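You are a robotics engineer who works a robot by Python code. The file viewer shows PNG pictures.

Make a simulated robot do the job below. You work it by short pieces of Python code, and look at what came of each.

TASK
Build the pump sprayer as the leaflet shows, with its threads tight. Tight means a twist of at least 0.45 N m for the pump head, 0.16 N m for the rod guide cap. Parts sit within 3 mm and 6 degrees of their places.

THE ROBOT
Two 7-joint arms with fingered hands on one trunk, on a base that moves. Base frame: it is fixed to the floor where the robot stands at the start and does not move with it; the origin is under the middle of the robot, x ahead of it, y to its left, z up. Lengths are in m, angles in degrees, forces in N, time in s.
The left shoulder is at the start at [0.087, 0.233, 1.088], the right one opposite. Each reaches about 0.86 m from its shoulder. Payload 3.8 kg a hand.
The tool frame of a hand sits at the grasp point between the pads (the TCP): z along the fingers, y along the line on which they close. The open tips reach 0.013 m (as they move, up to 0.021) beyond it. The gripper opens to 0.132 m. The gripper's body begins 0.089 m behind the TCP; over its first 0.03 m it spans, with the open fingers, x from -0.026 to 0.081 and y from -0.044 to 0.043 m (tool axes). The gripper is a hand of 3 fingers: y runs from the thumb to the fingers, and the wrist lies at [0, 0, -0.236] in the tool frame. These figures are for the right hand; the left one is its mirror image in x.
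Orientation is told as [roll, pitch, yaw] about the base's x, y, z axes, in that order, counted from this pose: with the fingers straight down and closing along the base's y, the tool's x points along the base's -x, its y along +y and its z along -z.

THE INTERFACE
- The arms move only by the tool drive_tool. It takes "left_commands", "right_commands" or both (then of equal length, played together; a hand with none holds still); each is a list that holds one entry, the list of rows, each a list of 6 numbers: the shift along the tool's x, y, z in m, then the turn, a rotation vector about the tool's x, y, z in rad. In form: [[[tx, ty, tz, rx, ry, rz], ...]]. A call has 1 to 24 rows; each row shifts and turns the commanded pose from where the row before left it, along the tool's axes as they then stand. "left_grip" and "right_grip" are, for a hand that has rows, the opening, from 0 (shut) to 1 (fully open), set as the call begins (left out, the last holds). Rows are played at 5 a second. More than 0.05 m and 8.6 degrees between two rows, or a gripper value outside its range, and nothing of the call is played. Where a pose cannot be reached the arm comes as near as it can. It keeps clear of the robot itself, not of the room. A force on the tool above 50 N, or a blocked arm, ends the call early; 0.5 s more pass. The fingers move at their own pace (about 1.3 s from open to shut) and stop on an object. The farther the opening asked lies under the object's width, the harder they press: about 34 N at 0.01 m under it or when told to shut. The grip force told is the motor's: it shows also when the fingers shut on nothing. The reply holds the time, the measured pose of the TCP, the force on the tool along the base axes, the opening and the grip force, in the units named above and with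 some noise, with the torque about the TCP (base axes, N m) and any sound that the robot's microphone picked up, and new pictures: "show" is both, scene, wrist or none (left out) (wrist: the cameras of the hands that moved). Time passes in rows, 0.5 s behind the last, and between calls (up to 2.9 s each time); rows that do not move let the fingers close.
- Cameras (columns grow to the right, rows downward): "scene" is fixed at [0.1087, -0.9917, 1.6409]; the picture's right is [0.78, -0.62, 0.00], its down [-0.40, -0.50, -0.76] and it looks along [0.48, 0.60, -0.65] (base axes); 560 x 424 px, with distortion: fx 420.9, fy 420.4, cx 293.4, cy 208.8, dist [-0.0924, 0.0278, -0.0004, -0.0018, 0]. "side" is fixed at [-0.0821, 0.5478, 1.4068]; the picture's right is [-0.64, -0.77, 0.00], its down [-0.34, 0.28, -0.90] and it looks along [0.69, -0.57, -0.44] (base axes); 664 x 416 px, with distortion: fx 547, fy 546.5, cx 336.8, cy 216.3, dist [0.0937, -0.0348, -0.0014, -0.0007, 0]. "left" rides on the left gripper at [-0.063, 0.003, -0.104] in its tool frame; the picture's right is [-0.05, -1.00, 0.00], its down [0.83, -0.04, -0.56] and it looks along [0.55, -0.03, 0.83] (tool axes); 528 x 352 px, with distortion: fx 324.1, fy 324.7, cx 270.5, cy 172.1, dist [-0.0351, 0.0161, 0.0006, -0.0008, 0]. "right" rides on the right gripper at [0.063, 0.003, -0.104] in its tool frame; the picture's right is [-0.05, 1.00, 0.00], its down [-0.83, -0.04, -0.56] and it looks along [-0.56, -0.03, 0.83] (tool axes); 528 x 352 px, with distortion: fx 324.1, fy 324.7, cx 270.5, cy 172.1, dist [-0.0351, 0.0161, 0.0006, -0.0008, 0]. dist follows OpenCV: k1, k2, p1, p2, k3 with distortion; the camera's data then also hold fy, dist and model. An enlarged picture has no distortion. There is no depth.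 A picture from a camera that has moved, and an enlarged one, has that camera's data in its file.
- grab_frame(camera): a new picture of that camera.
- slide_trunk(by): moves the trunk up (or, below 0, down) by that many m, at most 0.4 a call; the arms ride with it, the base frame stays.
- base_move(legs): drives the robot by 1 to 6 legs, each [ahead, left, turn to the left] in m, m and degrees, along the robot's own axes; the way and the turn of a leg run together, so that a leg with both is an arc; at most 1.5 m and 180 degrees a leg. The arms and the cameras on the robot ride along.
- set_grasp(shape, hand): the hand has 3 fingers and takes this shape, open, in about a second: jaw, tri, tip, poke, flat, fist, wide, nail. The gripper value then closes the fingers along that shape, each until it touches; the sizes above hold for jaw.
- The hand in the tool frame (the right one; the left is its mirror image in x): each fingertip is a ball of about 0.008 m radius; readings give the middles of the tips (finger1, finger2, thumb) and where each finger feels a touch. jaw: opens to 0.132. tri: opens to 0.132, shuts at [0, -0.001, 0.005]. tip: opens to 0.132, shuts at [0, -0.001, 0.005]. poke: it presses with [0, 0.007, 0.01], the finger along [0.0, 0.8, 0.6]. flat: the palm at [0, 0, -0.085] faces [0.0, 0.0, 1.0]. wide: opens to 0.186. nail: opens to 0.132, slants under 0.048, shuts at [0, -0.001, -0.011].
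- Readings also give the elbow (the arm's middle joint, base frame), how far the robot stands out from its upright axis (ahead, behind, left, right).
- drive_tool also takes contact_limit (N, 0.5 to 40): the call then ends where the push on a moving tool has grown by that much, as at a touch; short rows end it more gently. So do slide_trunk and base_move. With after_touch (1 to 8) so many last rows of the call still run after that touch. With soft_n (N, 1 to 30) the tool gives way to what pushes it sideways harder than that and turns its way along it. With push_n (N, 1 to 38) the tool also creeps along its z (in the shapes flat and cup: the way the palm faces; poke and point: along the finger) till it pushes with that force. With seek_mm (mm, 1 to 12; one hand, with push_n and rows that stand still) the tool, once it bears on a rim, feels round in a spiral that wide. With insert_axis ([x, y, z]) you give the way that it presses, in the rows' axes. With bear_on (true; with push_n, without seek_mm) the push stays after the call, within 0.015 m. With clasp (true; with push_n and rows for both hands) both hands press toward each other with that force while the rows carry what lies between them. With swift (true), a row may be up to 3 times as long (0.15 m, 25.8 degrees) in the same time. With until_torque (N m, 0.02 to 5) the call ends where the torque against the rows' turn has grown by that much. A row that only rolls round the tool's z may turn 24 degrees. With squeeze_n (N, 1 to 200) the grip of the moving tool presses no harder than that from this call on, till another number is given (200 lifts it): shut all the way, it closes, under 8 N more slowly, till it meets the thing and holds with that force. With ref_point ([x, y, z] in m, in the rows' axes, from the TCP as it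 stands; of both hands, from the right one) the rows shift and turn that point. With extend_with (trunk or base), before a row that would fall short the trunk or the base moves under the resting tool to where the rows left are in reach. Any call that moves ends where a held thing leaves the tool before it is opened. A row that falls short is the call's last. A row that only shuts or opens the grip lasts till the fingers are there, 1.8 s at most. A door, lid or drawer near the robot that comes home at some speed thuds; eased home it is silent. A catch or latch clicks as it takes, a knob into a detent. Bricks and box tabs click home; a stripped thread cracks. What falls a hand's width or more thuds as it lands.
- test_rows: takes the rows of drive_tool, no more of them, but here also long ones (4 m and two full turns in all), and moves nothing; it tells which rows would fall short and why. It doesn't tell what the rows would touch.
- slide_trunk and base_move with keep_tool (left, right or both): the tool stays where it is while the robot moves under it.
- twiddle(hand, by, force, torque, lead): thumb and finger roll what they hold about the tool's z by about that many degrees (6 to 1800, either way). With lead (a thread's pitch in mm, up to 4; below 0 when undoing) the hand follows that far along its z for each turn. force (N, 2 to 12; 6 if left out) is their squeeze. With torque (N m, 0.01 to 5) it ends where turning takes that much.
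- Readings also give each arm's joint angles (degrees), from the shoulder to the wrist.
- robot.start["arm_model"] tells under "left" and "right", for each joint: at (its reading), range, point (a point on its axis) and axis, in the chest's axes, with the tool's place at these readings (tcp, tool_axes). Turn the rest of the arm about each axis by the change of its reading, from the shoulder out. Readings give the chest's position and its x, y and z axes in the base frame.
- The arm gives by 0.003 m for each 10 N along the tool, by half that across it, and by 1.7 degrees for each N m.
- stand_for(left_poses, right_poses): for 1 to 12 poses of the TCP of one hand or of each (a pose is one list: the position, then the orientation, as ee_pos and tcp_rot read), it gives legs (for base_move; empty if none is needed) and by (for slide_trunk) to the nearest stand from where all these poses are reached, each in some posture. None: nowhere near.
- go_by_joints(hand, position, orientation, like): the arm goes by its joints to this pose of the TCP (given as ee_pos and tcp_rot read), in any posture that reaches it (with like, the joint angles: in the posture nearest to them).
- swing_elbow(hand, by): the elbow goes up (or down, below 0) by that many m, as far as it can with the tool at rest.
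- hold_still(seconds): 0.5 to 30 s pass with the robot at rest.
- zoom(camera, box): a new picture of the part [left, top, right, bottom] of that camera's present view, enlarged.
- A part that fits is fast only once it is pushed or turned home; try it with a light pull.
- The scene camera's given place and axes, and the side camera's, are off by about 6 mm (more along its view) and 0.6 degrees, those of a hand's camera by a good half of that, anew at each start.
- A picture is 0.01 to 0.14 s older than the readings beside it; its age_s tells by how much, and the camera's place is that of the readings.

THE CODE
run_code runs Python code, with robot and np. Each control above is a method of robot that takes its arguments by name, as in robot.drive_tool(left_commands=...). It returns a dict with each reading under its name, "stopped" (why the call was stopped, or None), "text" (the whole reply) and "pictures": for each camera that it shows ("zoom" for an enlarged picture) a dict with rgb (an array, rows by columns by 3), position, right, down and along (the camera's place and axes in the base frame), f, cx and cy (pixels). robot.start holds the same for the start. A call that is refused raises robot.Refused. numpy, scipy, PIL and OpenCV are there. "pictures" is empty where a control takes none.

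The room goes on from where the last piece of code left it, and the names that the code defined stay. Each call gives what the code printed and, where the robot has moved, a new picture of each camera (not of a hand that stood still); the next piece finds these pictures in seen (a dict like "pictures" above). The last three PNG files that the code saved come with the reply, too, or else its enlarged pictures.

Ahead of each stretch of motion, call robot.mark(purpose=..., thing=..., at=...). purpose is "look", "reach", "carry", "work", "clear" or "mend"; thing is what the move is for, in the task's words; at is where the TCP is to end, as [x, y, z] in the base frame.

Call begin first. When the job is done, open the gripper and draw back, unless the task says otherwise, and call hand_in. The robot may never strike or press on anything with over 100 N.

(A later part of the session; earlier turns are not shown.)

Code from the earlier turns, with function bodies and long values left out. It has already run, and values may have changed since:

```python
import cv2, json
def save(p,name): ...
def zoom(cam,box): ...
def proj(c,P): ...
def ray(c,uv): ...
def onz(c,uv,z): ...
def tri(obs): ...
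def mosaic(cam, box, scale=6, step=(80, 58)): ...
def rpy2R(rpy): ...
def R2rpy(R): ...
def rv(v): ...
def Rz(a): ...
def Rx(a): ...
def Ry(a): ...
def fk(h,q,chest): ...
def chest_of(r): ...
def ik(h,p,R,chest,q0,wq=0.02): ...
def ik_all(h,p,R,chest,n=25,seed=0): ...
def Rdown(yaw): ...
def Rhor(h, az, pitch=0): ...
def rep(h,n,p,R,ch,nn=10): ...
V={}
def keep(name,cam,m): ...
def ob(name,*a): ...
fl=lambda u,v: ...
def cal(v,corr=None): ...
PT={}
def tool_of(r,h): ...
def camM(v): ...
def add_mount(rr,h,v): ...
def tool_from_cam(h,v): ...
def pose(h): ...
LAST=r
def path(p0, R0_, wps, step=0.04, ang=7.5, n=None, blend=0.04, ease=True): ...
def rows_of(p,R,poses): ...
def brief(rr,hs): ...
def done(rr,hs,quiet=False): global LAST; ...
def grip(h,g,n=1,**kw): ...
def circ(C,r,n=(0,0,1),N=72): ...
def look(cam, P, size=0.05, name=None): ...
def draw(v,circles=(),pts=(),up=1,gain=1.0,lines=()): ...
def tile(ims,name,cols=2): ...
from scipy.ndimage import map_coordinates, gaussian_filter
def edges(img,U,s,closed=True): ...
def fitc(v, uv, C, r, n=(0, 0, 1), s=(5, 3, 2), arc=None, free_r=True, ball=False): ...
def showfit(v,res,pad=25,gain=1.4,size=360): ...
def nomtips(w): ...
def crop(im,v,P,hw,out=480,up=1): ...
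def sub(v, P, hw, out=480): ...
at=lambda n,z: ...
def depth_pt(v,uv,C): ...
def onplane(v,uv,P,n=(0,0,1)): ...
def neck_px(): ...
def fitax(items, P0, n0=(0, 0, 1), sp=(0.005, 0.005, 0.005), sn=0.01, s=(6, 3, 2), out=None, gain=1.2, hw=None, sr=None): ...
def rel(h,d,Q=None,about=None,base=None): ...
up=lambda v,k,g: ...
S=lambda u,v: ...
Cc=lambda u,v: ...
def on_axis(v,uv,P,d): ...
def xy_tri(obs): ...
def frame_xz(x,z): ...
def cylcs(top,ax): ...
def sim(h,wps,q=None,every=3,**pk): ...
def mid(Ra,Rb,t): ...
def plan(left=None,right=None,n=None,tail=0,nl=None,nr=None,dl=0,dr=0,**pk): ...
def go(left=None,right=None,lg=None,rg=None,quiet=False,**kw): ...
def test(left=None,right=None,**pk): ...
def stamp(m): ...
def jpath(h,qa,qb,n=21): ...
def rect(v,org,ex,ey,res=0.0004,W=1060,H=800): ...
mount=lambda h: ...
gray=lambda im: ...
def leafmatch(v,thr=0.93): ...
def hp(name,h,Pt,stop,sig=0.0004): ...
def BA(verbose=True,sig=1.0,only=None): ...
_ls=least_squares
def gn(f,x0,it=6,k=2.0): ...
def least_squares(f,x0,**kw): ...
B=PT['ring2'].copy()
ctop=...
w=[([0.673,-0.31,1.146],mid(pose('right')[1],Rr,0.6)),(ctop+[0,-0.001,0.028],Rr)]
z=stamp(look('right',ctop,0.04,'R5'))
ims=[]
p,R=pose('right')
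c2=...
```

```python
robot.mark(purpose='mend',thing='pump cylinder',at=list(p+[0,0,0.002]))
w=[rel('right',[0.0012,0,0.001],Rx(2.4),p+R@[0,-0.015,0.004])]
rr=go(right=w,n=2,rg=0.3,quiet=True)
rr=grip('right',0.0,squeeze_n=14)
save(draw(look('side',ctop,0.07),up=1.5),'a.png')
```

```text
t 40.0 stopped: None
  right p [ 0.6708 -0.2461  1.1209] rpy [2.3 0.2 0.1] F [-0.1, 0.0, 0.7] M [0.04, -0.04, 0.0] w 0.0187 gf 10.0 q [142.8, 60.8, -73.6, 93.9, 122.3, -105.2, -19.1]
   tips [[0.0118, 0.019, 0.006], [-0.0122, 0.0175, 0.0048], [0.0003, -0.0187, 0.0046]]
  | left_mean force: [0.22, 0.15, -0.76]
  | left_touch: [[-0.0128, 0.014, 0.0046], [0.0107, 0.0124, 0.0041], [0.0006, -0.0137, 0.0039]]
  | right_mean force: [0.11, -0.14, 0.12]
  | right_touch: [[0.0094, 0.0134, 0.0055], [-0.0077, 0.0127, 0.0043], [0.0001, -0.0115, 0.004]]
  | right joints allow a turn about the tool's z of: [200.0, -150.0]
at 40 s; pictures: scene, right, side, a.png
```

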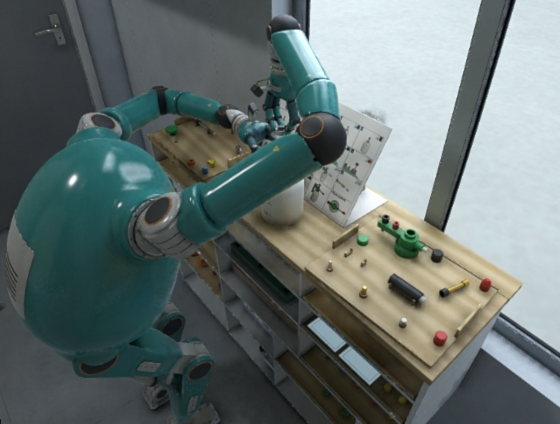

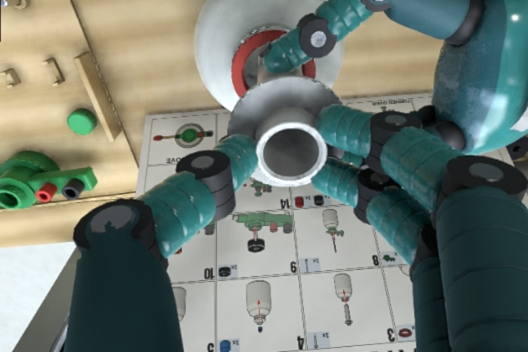

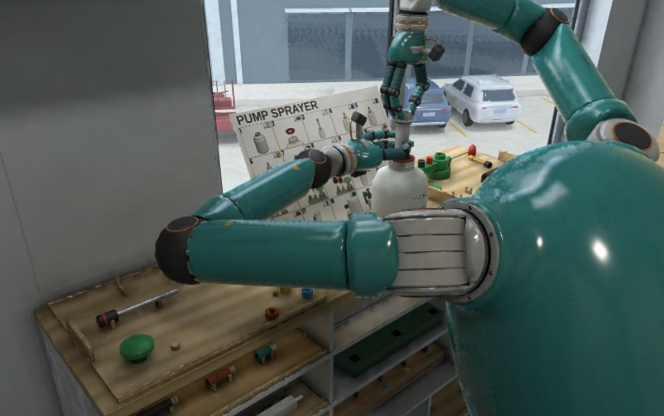

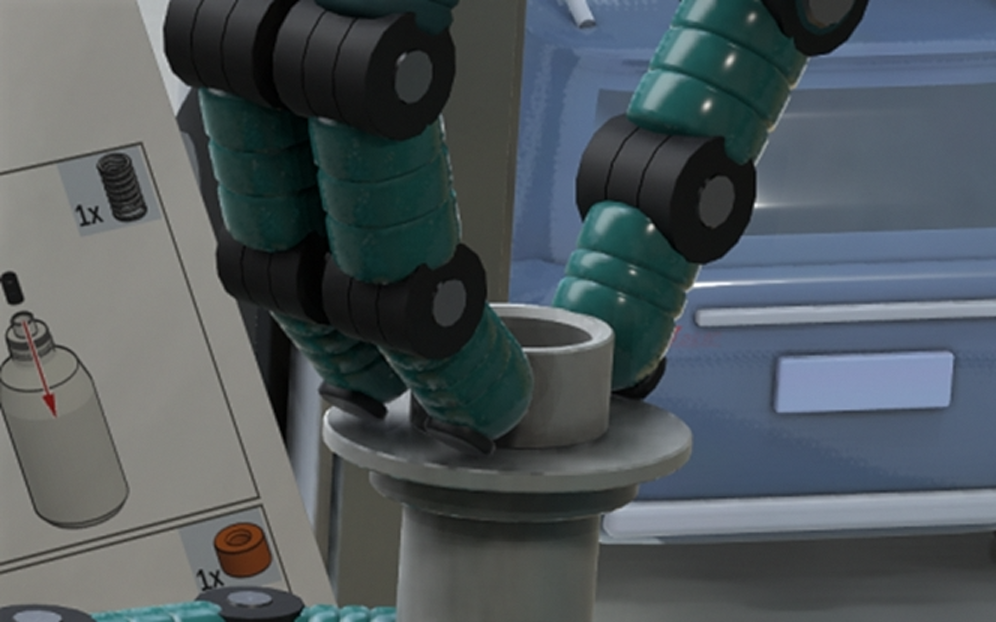

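```python
def rob(e,k): return np.sign(e)*np.sqrt(2*k*k*(np.sqrt(1+(e/k)**2)-1)+1e-18)
def fitax(items,P0,n0=(0,0,1),sp=(0.005,0.005,0.005),sn=0.01,s=(6,3,2),out=None,gain=1.2,sr=None,quiet=False):
    P0=np.array(P0,float);n0=np.array(n0,float);n0/=np.linalg.norm(n0)
    a=np.cross(n0,[1,0,0] if abs(n0[0])<0.9 else [0,1,0]);a/=np.linalg.norm(a);b=np.cross(n0,a)
    its=[((V[v] if isinstance(v,str) else v),h,r_,arc) for v,h,r_,arc in items]
    cs=[cal(i[0]) for i in its];im={}
    for i in its:
        if id(i[0]) not in im: im[id(i[0])]=gaussian_filter(i[0]['rgb'].astype(np.float32),(0.8,0.8,0))
    t=np.linspace(0,2*np.pi,120,endpoint=False);CS=np.outer(np.cos(t),a)+np.outer(np.sin(t),b)
    def model(x):
        Q=rv(np.radians(x[3])*a+np.radians(x[4])*b);P=P0+x[:3]/1000
        return [(proj(c,P+(h*n0+(r_+x[5+k]/1000)*CS)@Q.T),proj(c,P+Q@n0*h)[0]) for k,(c,(v,h,r_,arc)) in enumerate(zip(cs,its))],P,Q@n0
    x=np.zeros(5+len(its))
    for ss in [q for q in s for _ in (0,1)]:
        M=model(x)[0];D=[]
        for (U,uc),(v,h,r_,arc) in zip(M,its):
            E,N,g=edges(im[id(v)],U,ss);m=np.ones(len(U),bool)
            if arc is not None:
                an=np.degrees(np.arctan2(-(U[:,1]-uc[1]),U[:,0]-uc[0]));m[:]=False
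                for a0,a1 in (arc if isinstance(arc,list) else [arc]): m|=((an-a0)%360)<=(a1-a0)
            H,W=v['rgb'].shape[:2];m&=(U[:,0]>3)&(U[:,0]<W-4)&(U[:,1]>3)&(U[:,1]<H-4)
            D.append((E,N,np.sqrt(np.clip(g/np.percentile(g[m],70),0,1))*m if m.any() else m*0.,m))
        def f(y):
            return np.concatenate([rob(((U-E)*N).sum(1),0.8)*w*0.35 for (U,_),(E,N,w,m) in zip(model(y)[0],D)]+[y[:3]/1000/np.array(sp),y[3:5]/sn,y[5:]/(sr or 0.005)])
        x=_ls(f,x,method='lm').x
    M,P,n=model(x)
    err=[round(float(np.median(np.abs(((U-E)*N).sum(1))[m])),2) if m.any() else None for (U,_),(E,N,w,m) in zip(M,D)]
    if not quiet: print('fit',P,'axis',n,'tilt',np.degrees(np.arccos(np.clip(n@n0,-1,1))).round(1),'err',err,('dr',x[5:].round(2)) if sr else '')
    if out is not None:
        for vid in im:
            ks=[k for k,i in enumerate(its) if id(i[0])==vid]
            U=np.vstack([M[k][0][D[k][3]] for k in ks]);Ua=np.vstack([M[k][0] for k in ks])
            lo=Ua.min(0)-25;hi=Ua.max(0)+25;k_=480/max(hi-lo)
            o=cv2.warpAffine(np.clip(its[ks[0]][0]['rgb']*float(gain),0,255).astype(np.uint8),np.array([[k_,0,-lo[0]*k_],[0,k_,-lo[1]*k_]]),(480,480),flags=cv2.INTER_CUBIC)
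            for u in U[::2]:
                u=(u-lo)*k_;cv2.circle(o,(int(u[0]*16),int(u[1]*16)),14,(255,255,0),-1,cv2.LINE_AA,4)
            out.append(o)
    return P,n
pl,Rl=pose('left')
robot.mark(purpose='carry',thing='pump cylinder',at=[B[0],B[1],1.039])
rr=go(left=[(pl-0.065*Rl[:,2],Rl)],right=[rel('right',[-0.0012,-0.0025,-0.069])],lg=0.42,nl=3,dl=1,nr=4,dr=3)
zl=stamp(look('left',B+[0,0,0.012],0.05,'L9'));zs=look('side',B+[0,0,0.012],0.05,'sd10');zc=look('scene',B+[0,0,0.012],0.06,'sc4')
cs=[(B,0.027),(B,0.019)]
tile([draw(zl,cs,up=1.5),draw(zs,cs,up=1.2),draw(zc,cs,up=1.2)],'a.png')
```

```text
t 42.8 stopped: None
  left p [ 0.6686 -0.1771  1.0541] rpy [-57.7 -89.7 -30. ] F [0.6, -0.4, 0.0] M [-0.02, 0.01, 0.0] w 0.0553 gf 0.0 q [76.5, 66.8, -43.3, 121.9, -35.2, 21.9, -150.9]
   tips [[-0.0114, 0.0352, 0.0053], [0.0115, 0.0351, 0.0049], [0.0002, -0.0356, 0.0036]]
  right p [ 0.6695 -0.2479  1.052 ] rpy [2.3 0.2 0.1] F [-0.3, 0.3, -0.1] M [-0.02, 0.01, 0.0] w 0.0187 gf 9.8 q [136.1, 63.3, -75.6, 104.0, 118.1, -96.9, -16.4]
   tips [[0.0119, 0.0184, 0.0049], [-0.012, 0.0159, 0.0054], [-0.0002, -0.0184, 0.0043]]
  | right_touch: [[0.0098, 0.0136, 0.0045], [-0.0073, 0.0117, 0.0052], [-0.0016, -0.0123, 0.0042]]
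  | left joints allow a turn about the tool's z of: [50.0, -360.0]
  | right joints allow a turn about the tool's z of: [200.0, -160.0]
at 43 s; pictures: scene, right, left, side, a.png
```

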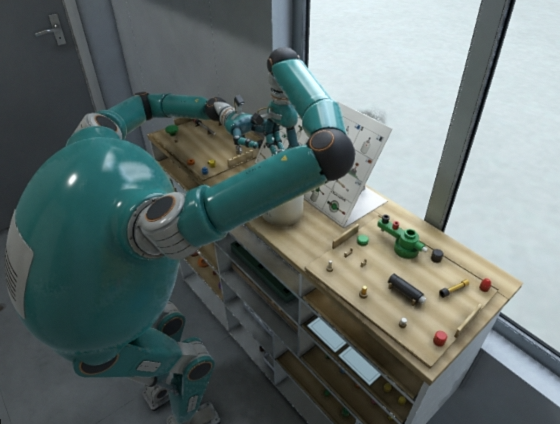

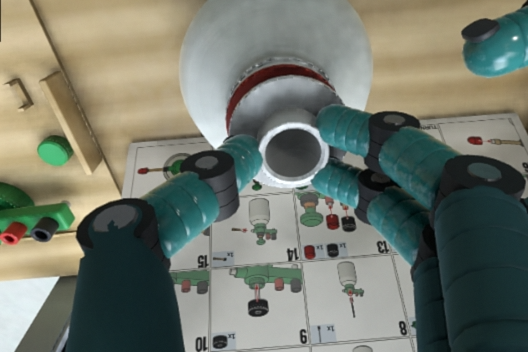

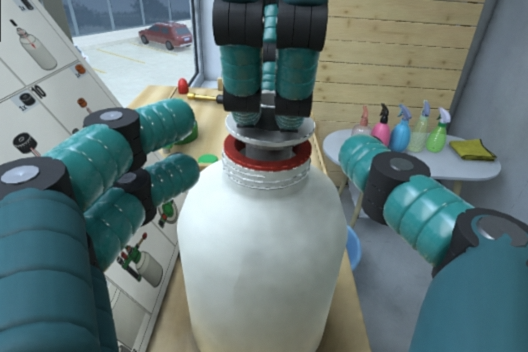

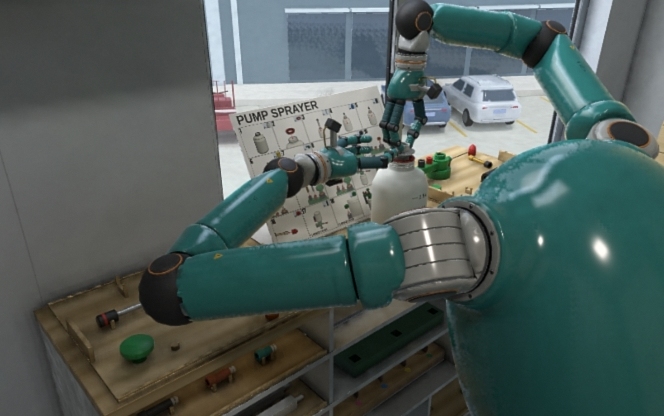

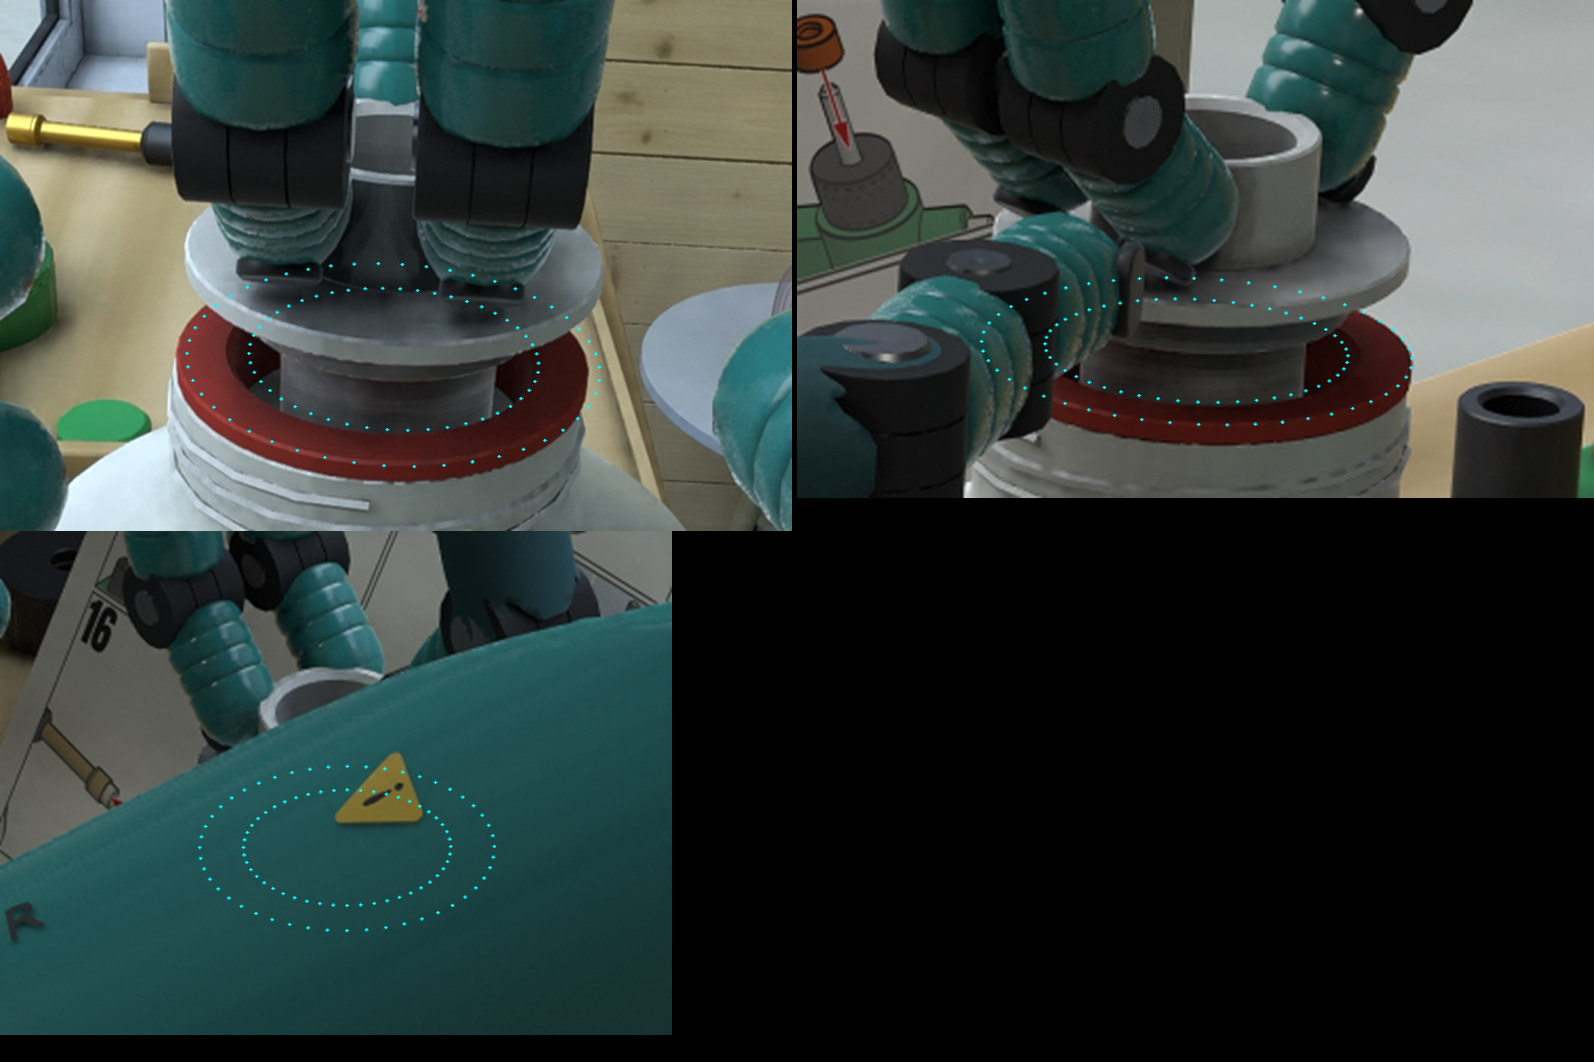

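```python
rr=go(right=[rel('right',[0.0005,0,-0.003]),rel('right',[0.0005,0,-0.018])],step=0.004,blend=0.001,ease=False,contact_limit=4)
zl=stamp(look('left',B+[0,0,0.008],0.05,'L9b'));zs=look('side',B+[0,0,0.008],0.05,'sd10')
tile([draw(zl,[],up=1.5),draw(zs,[],up=1.2)],'a.png')
```

```text
t 44.5 stopped: stopped in row 5 (right hand): the force on the tool changed by as much as was asked; the commanded pose now lies on the row's line, as far along as the tool got
  right p [ 0.6712 -0.248   1.0379] rpy [2.4 0.1 0.1] F [0.5, 0.0, 0.5] M [-0.02, -0.01, -0.04] w 0.019 gf 12.9 q [134.6, 63.5, -75.7, 105.1, 116.9, -95.9, -16.2]
   tips [[0.0119, 0.0184, 0.0049], [-0.012, 0.0159, 0.0054], [-0.0002, -0.0184, 0.0043]]
  | right_touch: [[0.0092, 0.0126, 0.0053], [-0.0084, 0.0123, 0.0053], [-0.0013, -0.0131, 0.0053]]
  | right joints allow a turn about the tool's z of: [200.0, -160.0]
  | stopped in row 5 (right hand): the force on the tool changed by as much as was asked; the commanded pose now lies on the row's line, as far along as the tool got
at 44 s; pictures: scene, right, side, a.png
```

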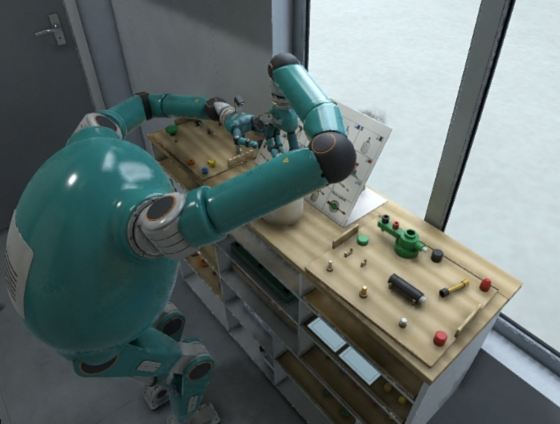

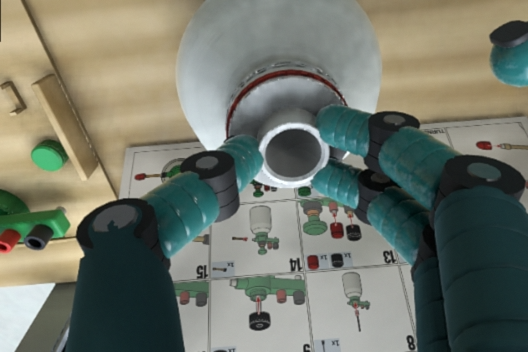

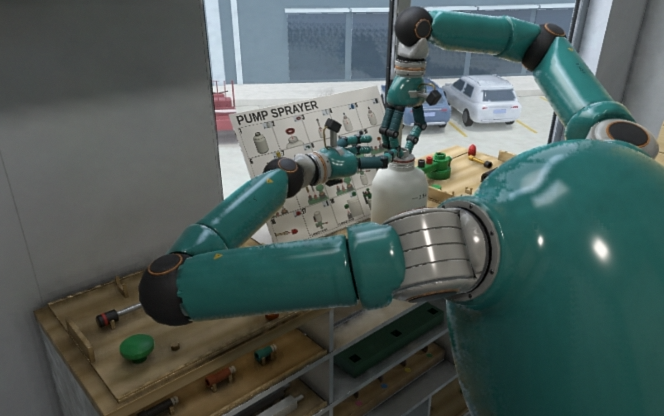

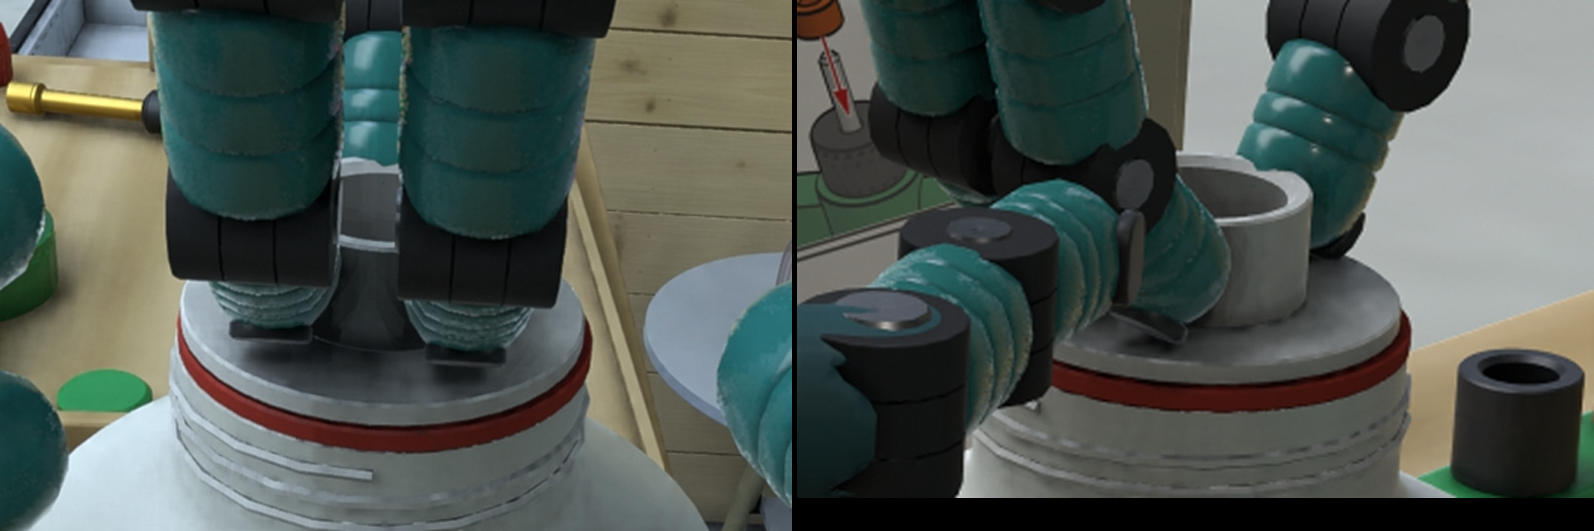

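```python
ZT=0.8455
H=PT['head'];hd=PT['blacksock']-H;hd[2]=0;print(np.linalg.norm(hd),np.linalg.norm((PT['redsock']-H)[:2]));hd/=np.linalg.norm(hd);print(hd)
def headcs(H,hd):
    Z=np.array([0,0,1.])
    return [(H,0.0155),(H,0.0115),(H-0.012*Z,0.0245),(H-0.043*Z,0.0245),(H-0.043*Z,0.033),(H-0.065*Z,0.033),(H+0.0805*hd,0.0095),(H+0.0465*hd,0.008),(H+0.0805*hd-0.018*Z,0.0095),
      (H-0.027*Z-0.047*hd,0.0105,hd),(H-0.027*Z-0.059*hd,0.006,hd),(H+0.0805*hd-0.05*Z,0.006)]
tile([draw(sub('mT',H+0.015*hd-[0,0,0.03],0.085,900),headcs(H,hd),gain=1.5),draw(sub('sd9',H+0.015*hd-[0,0,0.03],0.085,900),headcs(H,hd),gain=1.5)],'a.png')
pl,Rl=pose('left');pr,Rr=pose('right')
bl=PT['blue'];Rb=Rdown(8)
wl=[(pl+[-0.005,0.05,0.0],mid(pl*0+0 if False else Rl,Rb,0.15)),([0.61,0.03,0.99],mid(Rl,Rb,0.8)),(np.r_[bl[:2],0.905],Rb)]
yawH=np.degrees(np.arctan2(hd[1],hd[0]));print(yawH)
wr=[(pr+[0,0,0.035],Rr),([0.70,-0.42,1.07],Rdown(45)),(np.r_[H[:2],0.96],Rdown(yawH))]
sim('left',wl);sim('right',wr,every=2);t=test(left=wl,right=wr)
```

```text
0.08053716874180228 0.04652938304693043
[-0.0344  0.9994  0.    ]
91.97023088891312
0 [ 0.667 -0.166  1.054] [  79.   71.  -46.  124.  -35.   19. -146.] elbow [0.51 0.33 1.03] wrist [0.65 0.07 1.06] err 0.0
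3 [ 0.659 -0.113  1.048] [ 105.   93.  -72.  136.  -44.   11. -114.] elbow [0.46 0.37 1.15] wrist [0.6  0.11 1.11] err 0.0
6 [ 0.644 -0.07   1.031] [124. 100. -84. 142. -78.  24. -61.] elbow [0.42 0.38 1.18] wrist [0.56 0.11 1.15] err 0.0
9 [ 0.63  -0.028  1.014] [115. 100. -65. 143. -77.  49. -41.] elbow [0.42 0.38 1.18] wrist [0.54 0.11 1.19] err 0.0
12 [0.615 0.015 0.996] [120.  97. -66. 140. -72.  69. -27.] elbow [0.43 0.37 1.18] wrist [0.55 0.09 1.21] err 0.0
15 [0.599 0.048 0.941] [119.  90. -72. 138. -74.  81. -13.] elbow [0.47 0.35 1.17] wrist [0.57 0.07 1.18] err 0.0
17 [0.591 0.061 0.905] [117.  86. -77. 136. -76.  84.  -6.] elbow [0.49 0.34 1.16] wrist [0.59 0.06 1.14] err 0.0
0 [ 0.671 -0.249  1.058] [136.  63. -75. 103. 118. -98. -17.] elbow [ 0.56 -0.53  1.23] wrist [ 0.67 -0.26  1.29] err 0.0
2 [ 0.678 -0.292  1.072] [ 135.   68.  -73.  102.  118. -102.  -33.] elbow [ 0.55 -0.55  1.22] wrist [ 0.68 -0.3   1.31] err 0.0
4 [ 0.687 -0.345  1.071] [ 132.   75.  -71.  102.  116. -105.  -54.] elbow [ 0.53 -0.58  1.21] wrist [ 0.69 -0.35  1.31] err 0.0
6 [ 0.697 -0.399  1.07 ] [ 129.   80.  -70.  100.  114. -108.  -76.] elbow [ 0.51 -0.61  1.2 ] wrist [ 0.7  -0.4   1.31] err 0.0
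8 [ 0.724 -0.448  1.05 ] [ 125.   83.  -70.   95.  109. -107. -100.] elbow [ 0.5  -0.62  1.19] wrist [ 0.72 -0.45  1.29] err 0.0
10 [ 0.763 -0.494  1.017] [ 120.   82.  -72.   86.  104. -104. -125.] elbow [ 0.51 -0.62  1.17] wrist [ 0.76 -0.49  1.25] err 0.0
12 [ 0.803 -0.54   0.984] [ 116.   80.  -73.   73.  100. -101. -151.] elbow [ 0.52 -0.62  1.16] wrist [ 0.8  -0.54  1.22] err 0.0
14 [ 0.831 -0.573  0.96 ] [ 114.   75.  -74.   61.   98.  -99. -170.] elbow [ 0.54 -0.6   1.15] wrist [ 0.83 -0.57  1.2 ] err 0.0
18 rows; every row is in reach
left fingertips at the last pose, as now bent (base frame): [[0.597, 0.096, 0.9], [0.574, 0.093, 0.9], [0.595, 0.024, 0.901]]
right fingertips at the last pose, as now bent (base frame): [[0.814, -0.588, 0.956], [0.816, -0.564, 0.956], [0.85, -0.575, 0.957]]
at 44 s; pictures: scene, side, a.png
```

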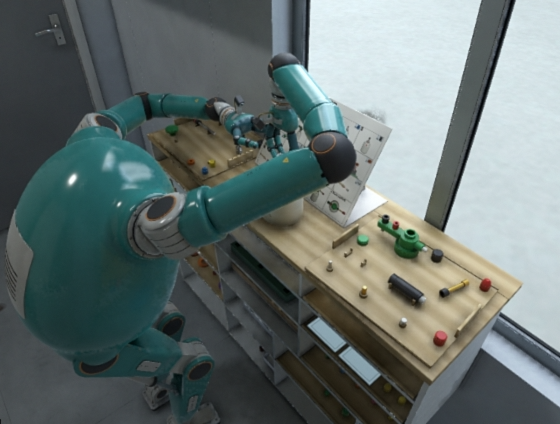

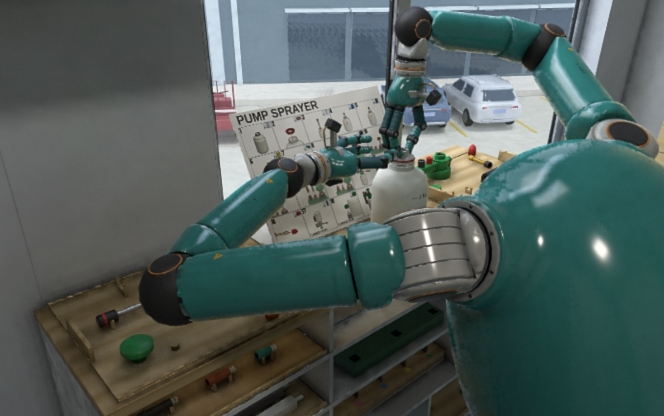

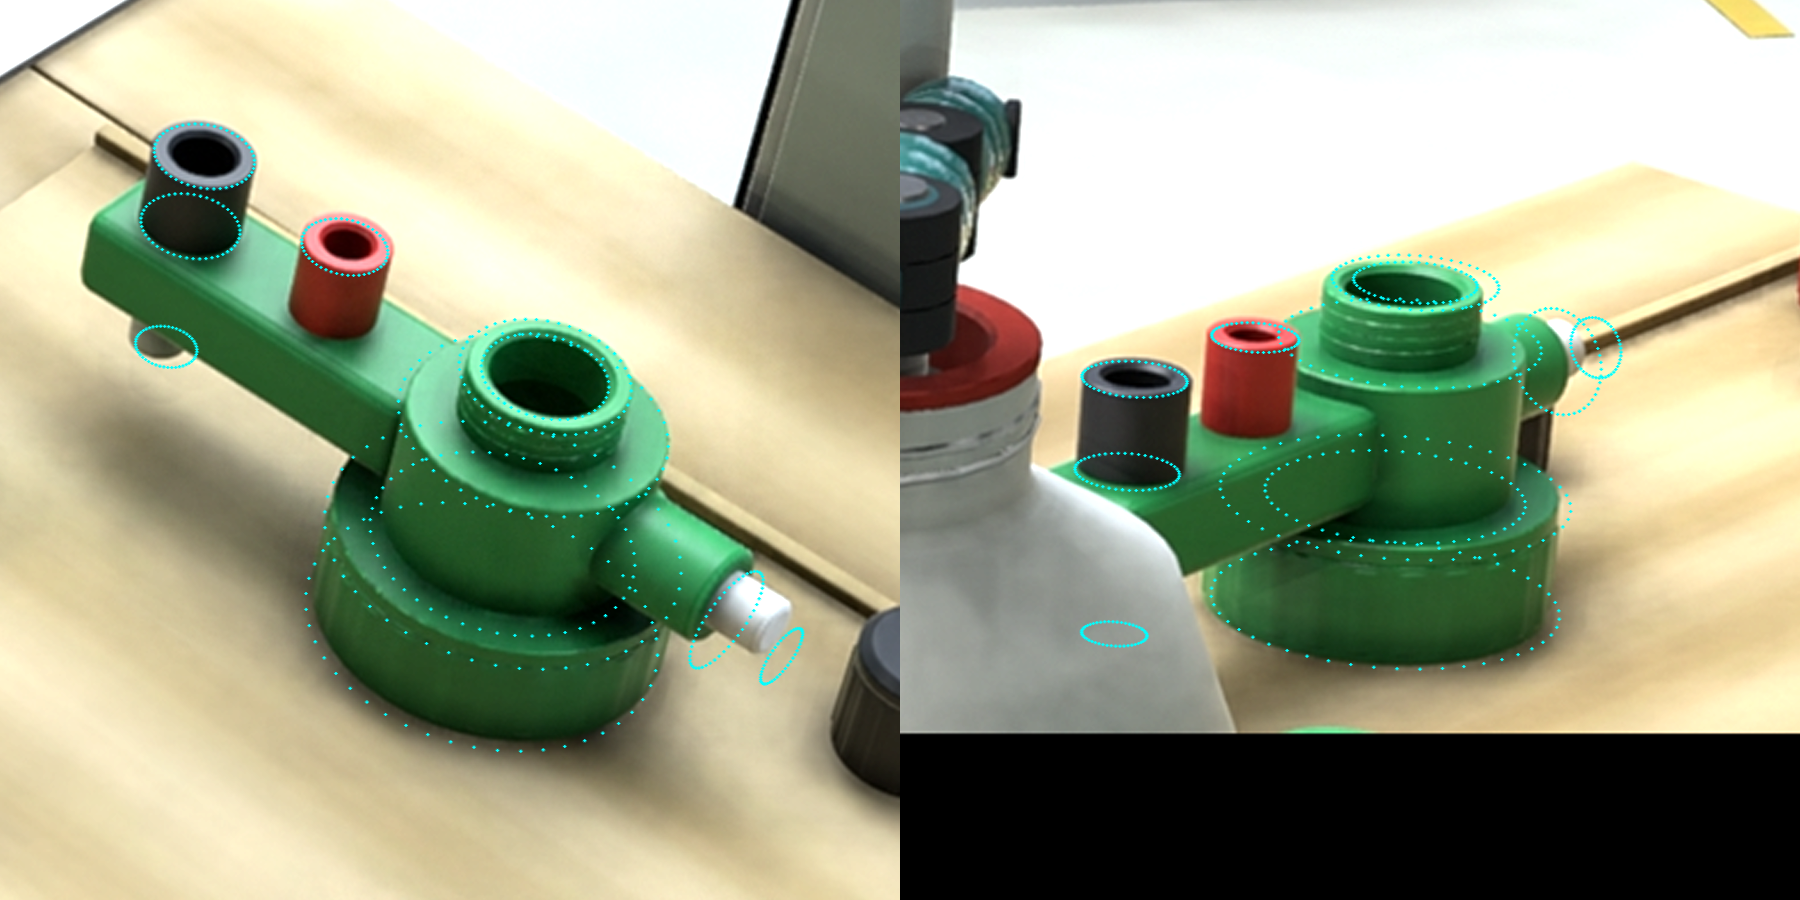

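```python
wl=[(pl+[0.005,0.06,0.0],mid(Rl,Rb,0.2)),([0.64,0.03,0.99],mid(Rl,Rb,0.8)),(np.r_[bl[:2],0.90],Rb)]
wr=[(pr+[0,0,0.035],Rr),([0.70,-0.42,1.07],Rdown(38)),(np.r_[H[:2],0.96],Rdown(77))]
t=test(left=wl,right=wr,dr=1)
robot.mark(purpose='reach',thing='blue valve',at=[bl[0],bl[1],0.862])
rr=go(left=wl,right=wr,lg=0.28,rg=0.66,dr=1)
stamp(keep('L10','left',mosaic('left',[130,0,420,240],scale=3)))
stamp(keep('R6','right',mosaic('right',[100,0,450,352],scale=3)))
save(draw('L10',[(bl,0.006),(at('blue',0.860),0.010),(at('blue',ZT),0.010),(PT['yellow'],0.010)],gain=1.3),'a.png')
save(draw('R6',headcs(H,hd),gain=1.2),'b.png')
S=B+[0,0,0.018]
tile([draw(look('scene',S,0.05,'sc5'),[(S,0.012)],up=1.3),draw(look('side',S,0.05,'sd11'),[(S,0.012)],up=1.3)],'c.png')
```

```text
19 rows; every row is in reach
left fingertips at the last pose, as now bent (base frame): [[0.597, 0.096, 0.895], [0.574, 0.093, 0.895], [0.595, 0.024, 0.896]]
right fingertips at the last pose, as now bent (base frame): [[0.812, -0.583, 0.957], [0.819, -0.56, 0.957], [0.85, -0.579, 0.958]]
t 48.8 stopped: None
  left p [0.5902 0.0591 0.8992] rpy [ 0.  -0.1  8.1] F [-0.2, -0.6, 0.3] M [-0.01, 0.06, 0.0] w 0.0391 gf 0.0 q [140.5, 85.2, -107.3, 136.6, -75.0, 72.6, -8.2]
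   tips [[-0.0114, 0.0261, 0.0053], [0.012, 0.0272, 0.0047], [0.0, -0.0283, 0.0045]]
  right p [ 0.831  -0.5744  0.9601] rpy [-0.2  0.  77.3] F [0.6, -0.1, 0.9] M [-0.01, 0.0, 0.0] w 0.0861 gf 0.1 q [113.6, 75.5, -74.3, 60.4, 97.4, -98.7, -155.6]
   tips [[0.0126, 0.0517, 0.0046], [-0.0118, 0.051, 0.0048], [-0.0011, -0.0521, 0.0052]]
  | left joints allow a turn about the tool's z of: [160.0, -180.0]
  | right joints allow a turn about the tool's z of: [330.0, -10.0]
at 49 s; pictures: scene, right, left, side, a.png, b.png, c.png
```

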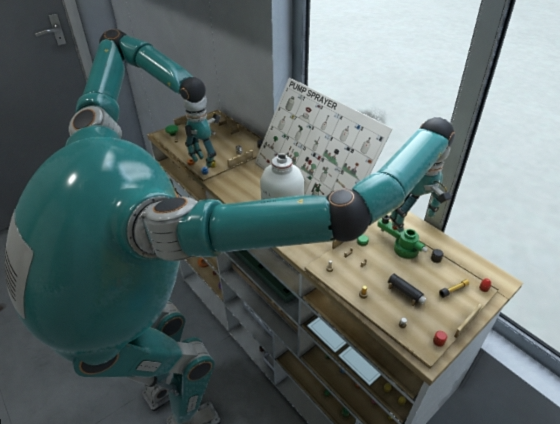

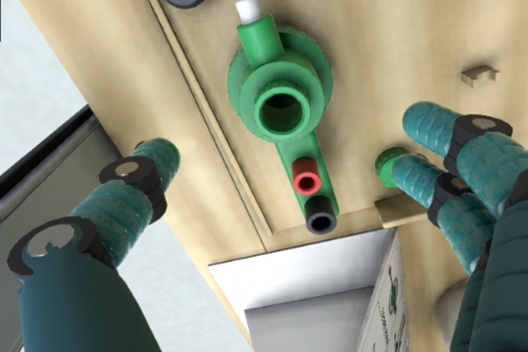

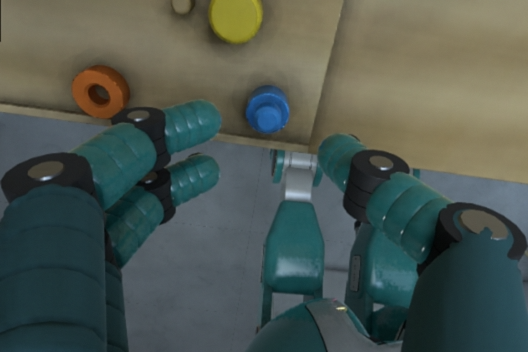

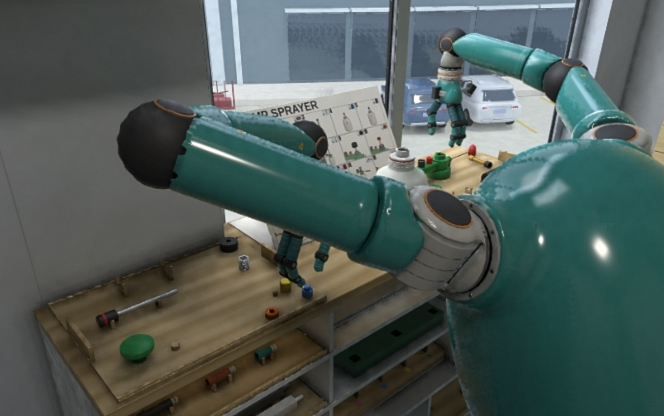

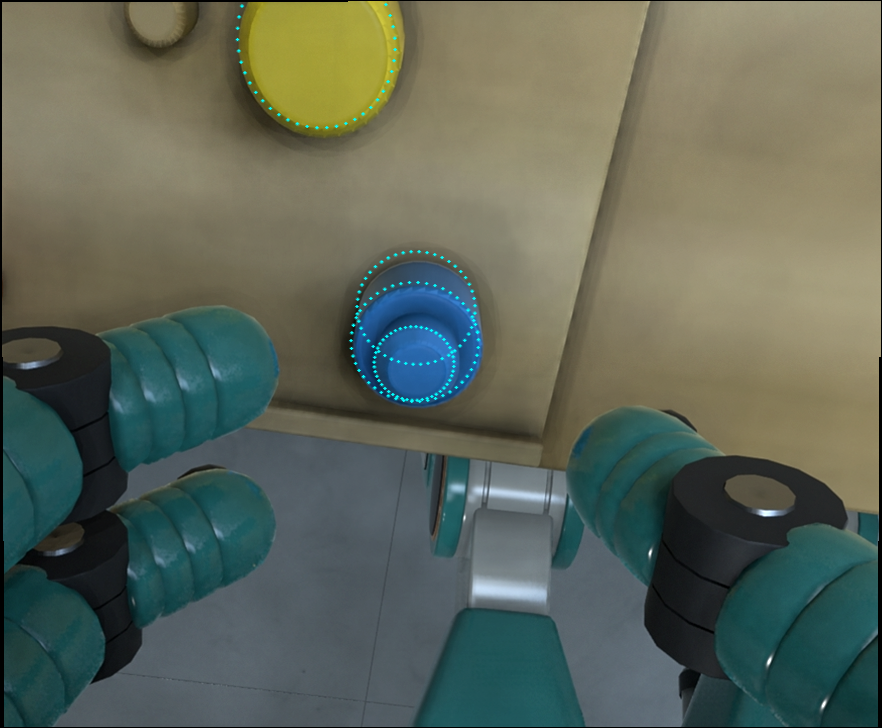

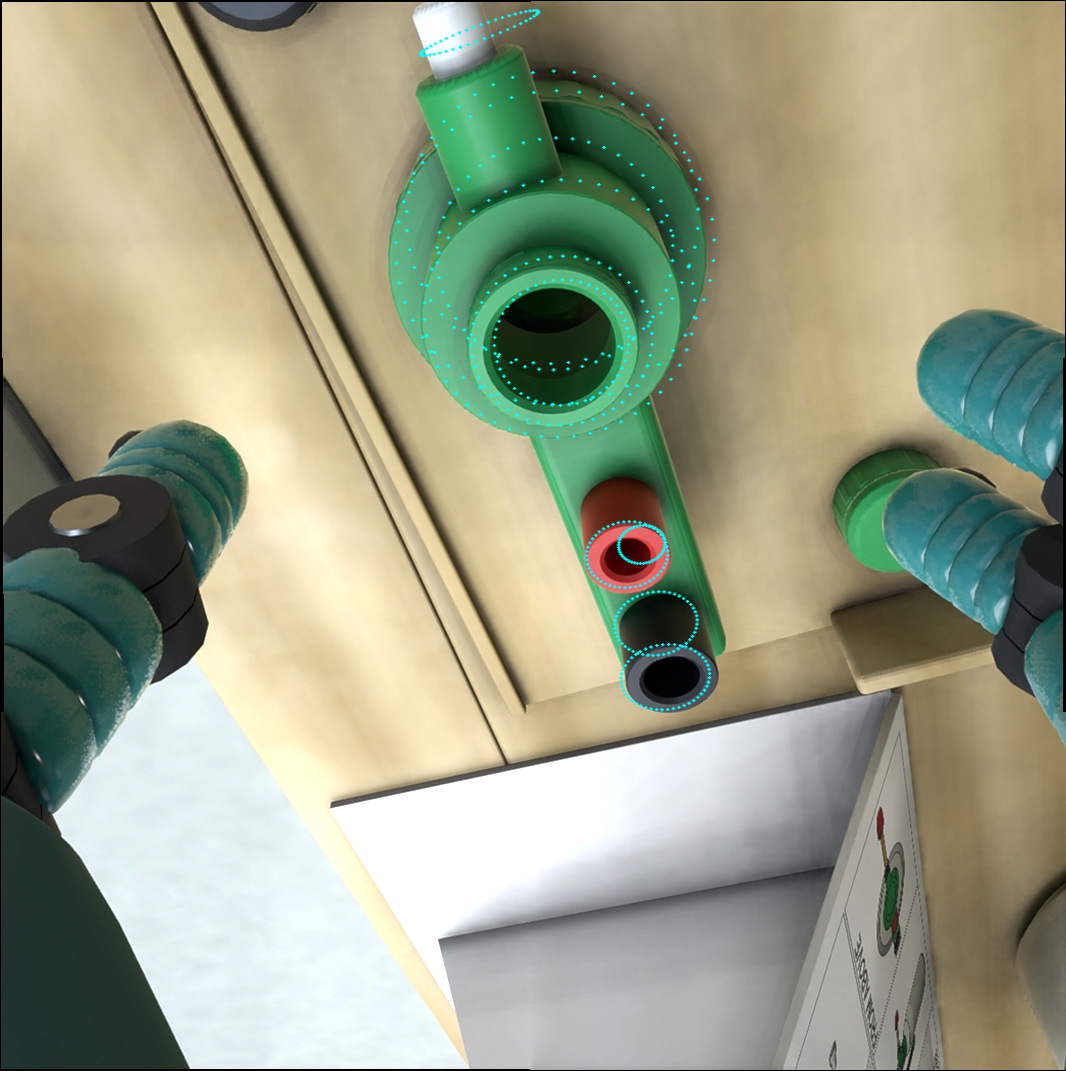

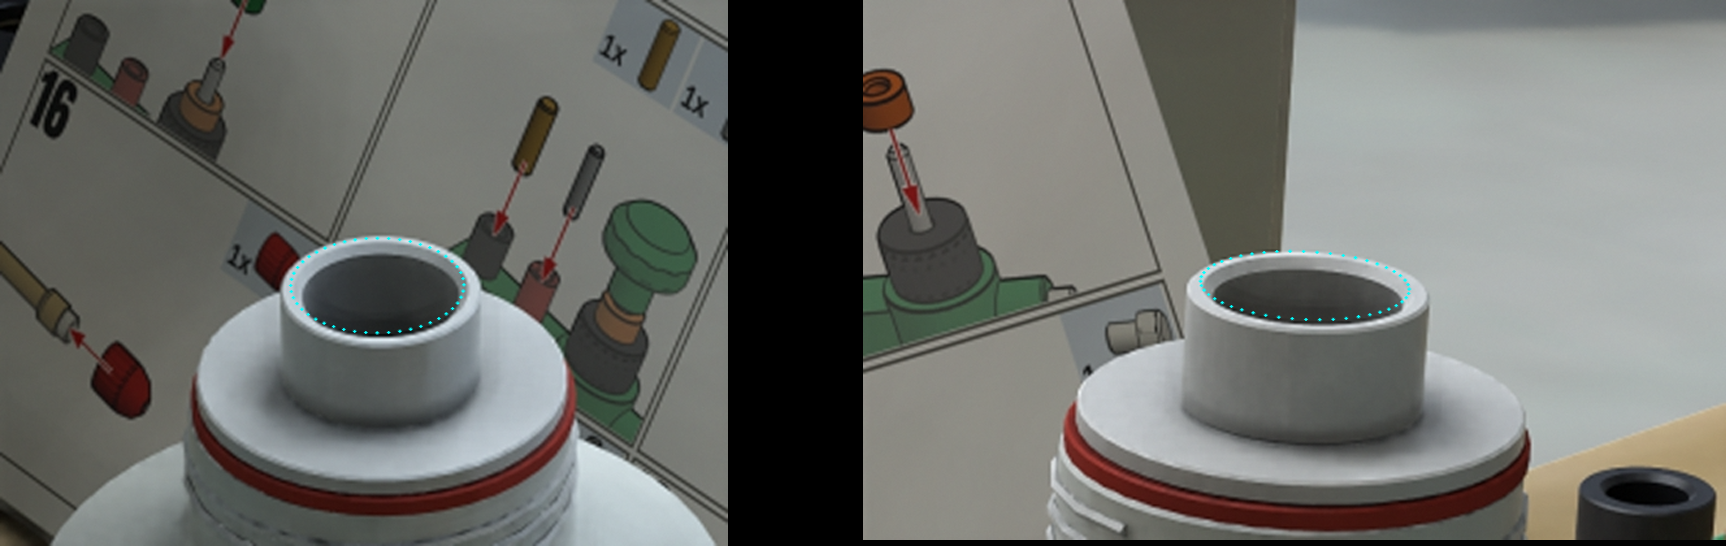

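```python
def err(h):
    # best guess of (true - camera pose), from the second, independent reading
    return (np.array(LAST[h+'_ee_pos'])-pose(h)[0])/2
ims=[]
S,_=fitax([('sc5',0,0.0125,(200,340)),('sc5',-0.0005,0.0138,(10,170)),('sd11',0,0.0125,(200,340)),('sd11',-0.0005,0.0138,(10,170))],[0.6694,-0.2484,1.038],s=(3,2),out=ims,gain=1)
Pb,_=fitax([('L10',-0.001,0.010,(180,360)),('L10',0,0.009,(20,160))],at('blue',0.860)-err('left')*[0,0,1],sp=(0.003,0.003,0.0003),s=(6,3,2),out=ims,sr=0.2)
print(err('left'))
tgt=Pb+[0,0,0.0022]-0.002*Rb[:,1]
robot.mark(purpose='reach',thing='blue valve',at=list(tgt))
rr=go(left=[(tgt,Rb)],n=3)
ims.append(draw(look('scene',at('blue',0.86),0.045),gain=1.8));ims.append(draw(look('side',at('blue',0.86),0.04),gain=2))
tile(ims,'a.png',3)
```

```text
fit [ 0.67   -0.2482  1.0378] axis [-0. -0.  1.] tilt 0.0 err [0.25, 0.25, 0.49, 0.98] 
fit [0.5905 0.0603 0.8592] axis [0. 0. 1.] tilt 0.0 err [1.48, 0.55] ('dr', array([0.42, 0.31]))
[-0.0004  0.0003  0.0009]
t 49.7 stopped: None
  left p [0.5895 0.059  0.8603] rpy [0.2 0.  8. ] F [-0.3, -1.0, -0.2] M [0.03, 0.01, -0.01] w 0.0391 gf 0.0 q [137.2, 82.9, -111.2, 137.3, -81.3, 67.6, -5.8]
   tips [[-0.0114, 0.0261, 0.0053], [0.012, 0.0272, 0.0047], [0.0, -0.0283, 0.0045]]
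  | left_touch: [-, [0.016, 0.0314, 0.0115], -]
  | left joints allow a turn about the tool's z of: [160.0, -180.0]
at 50 s; pictures: scene, left, side, a.png
```

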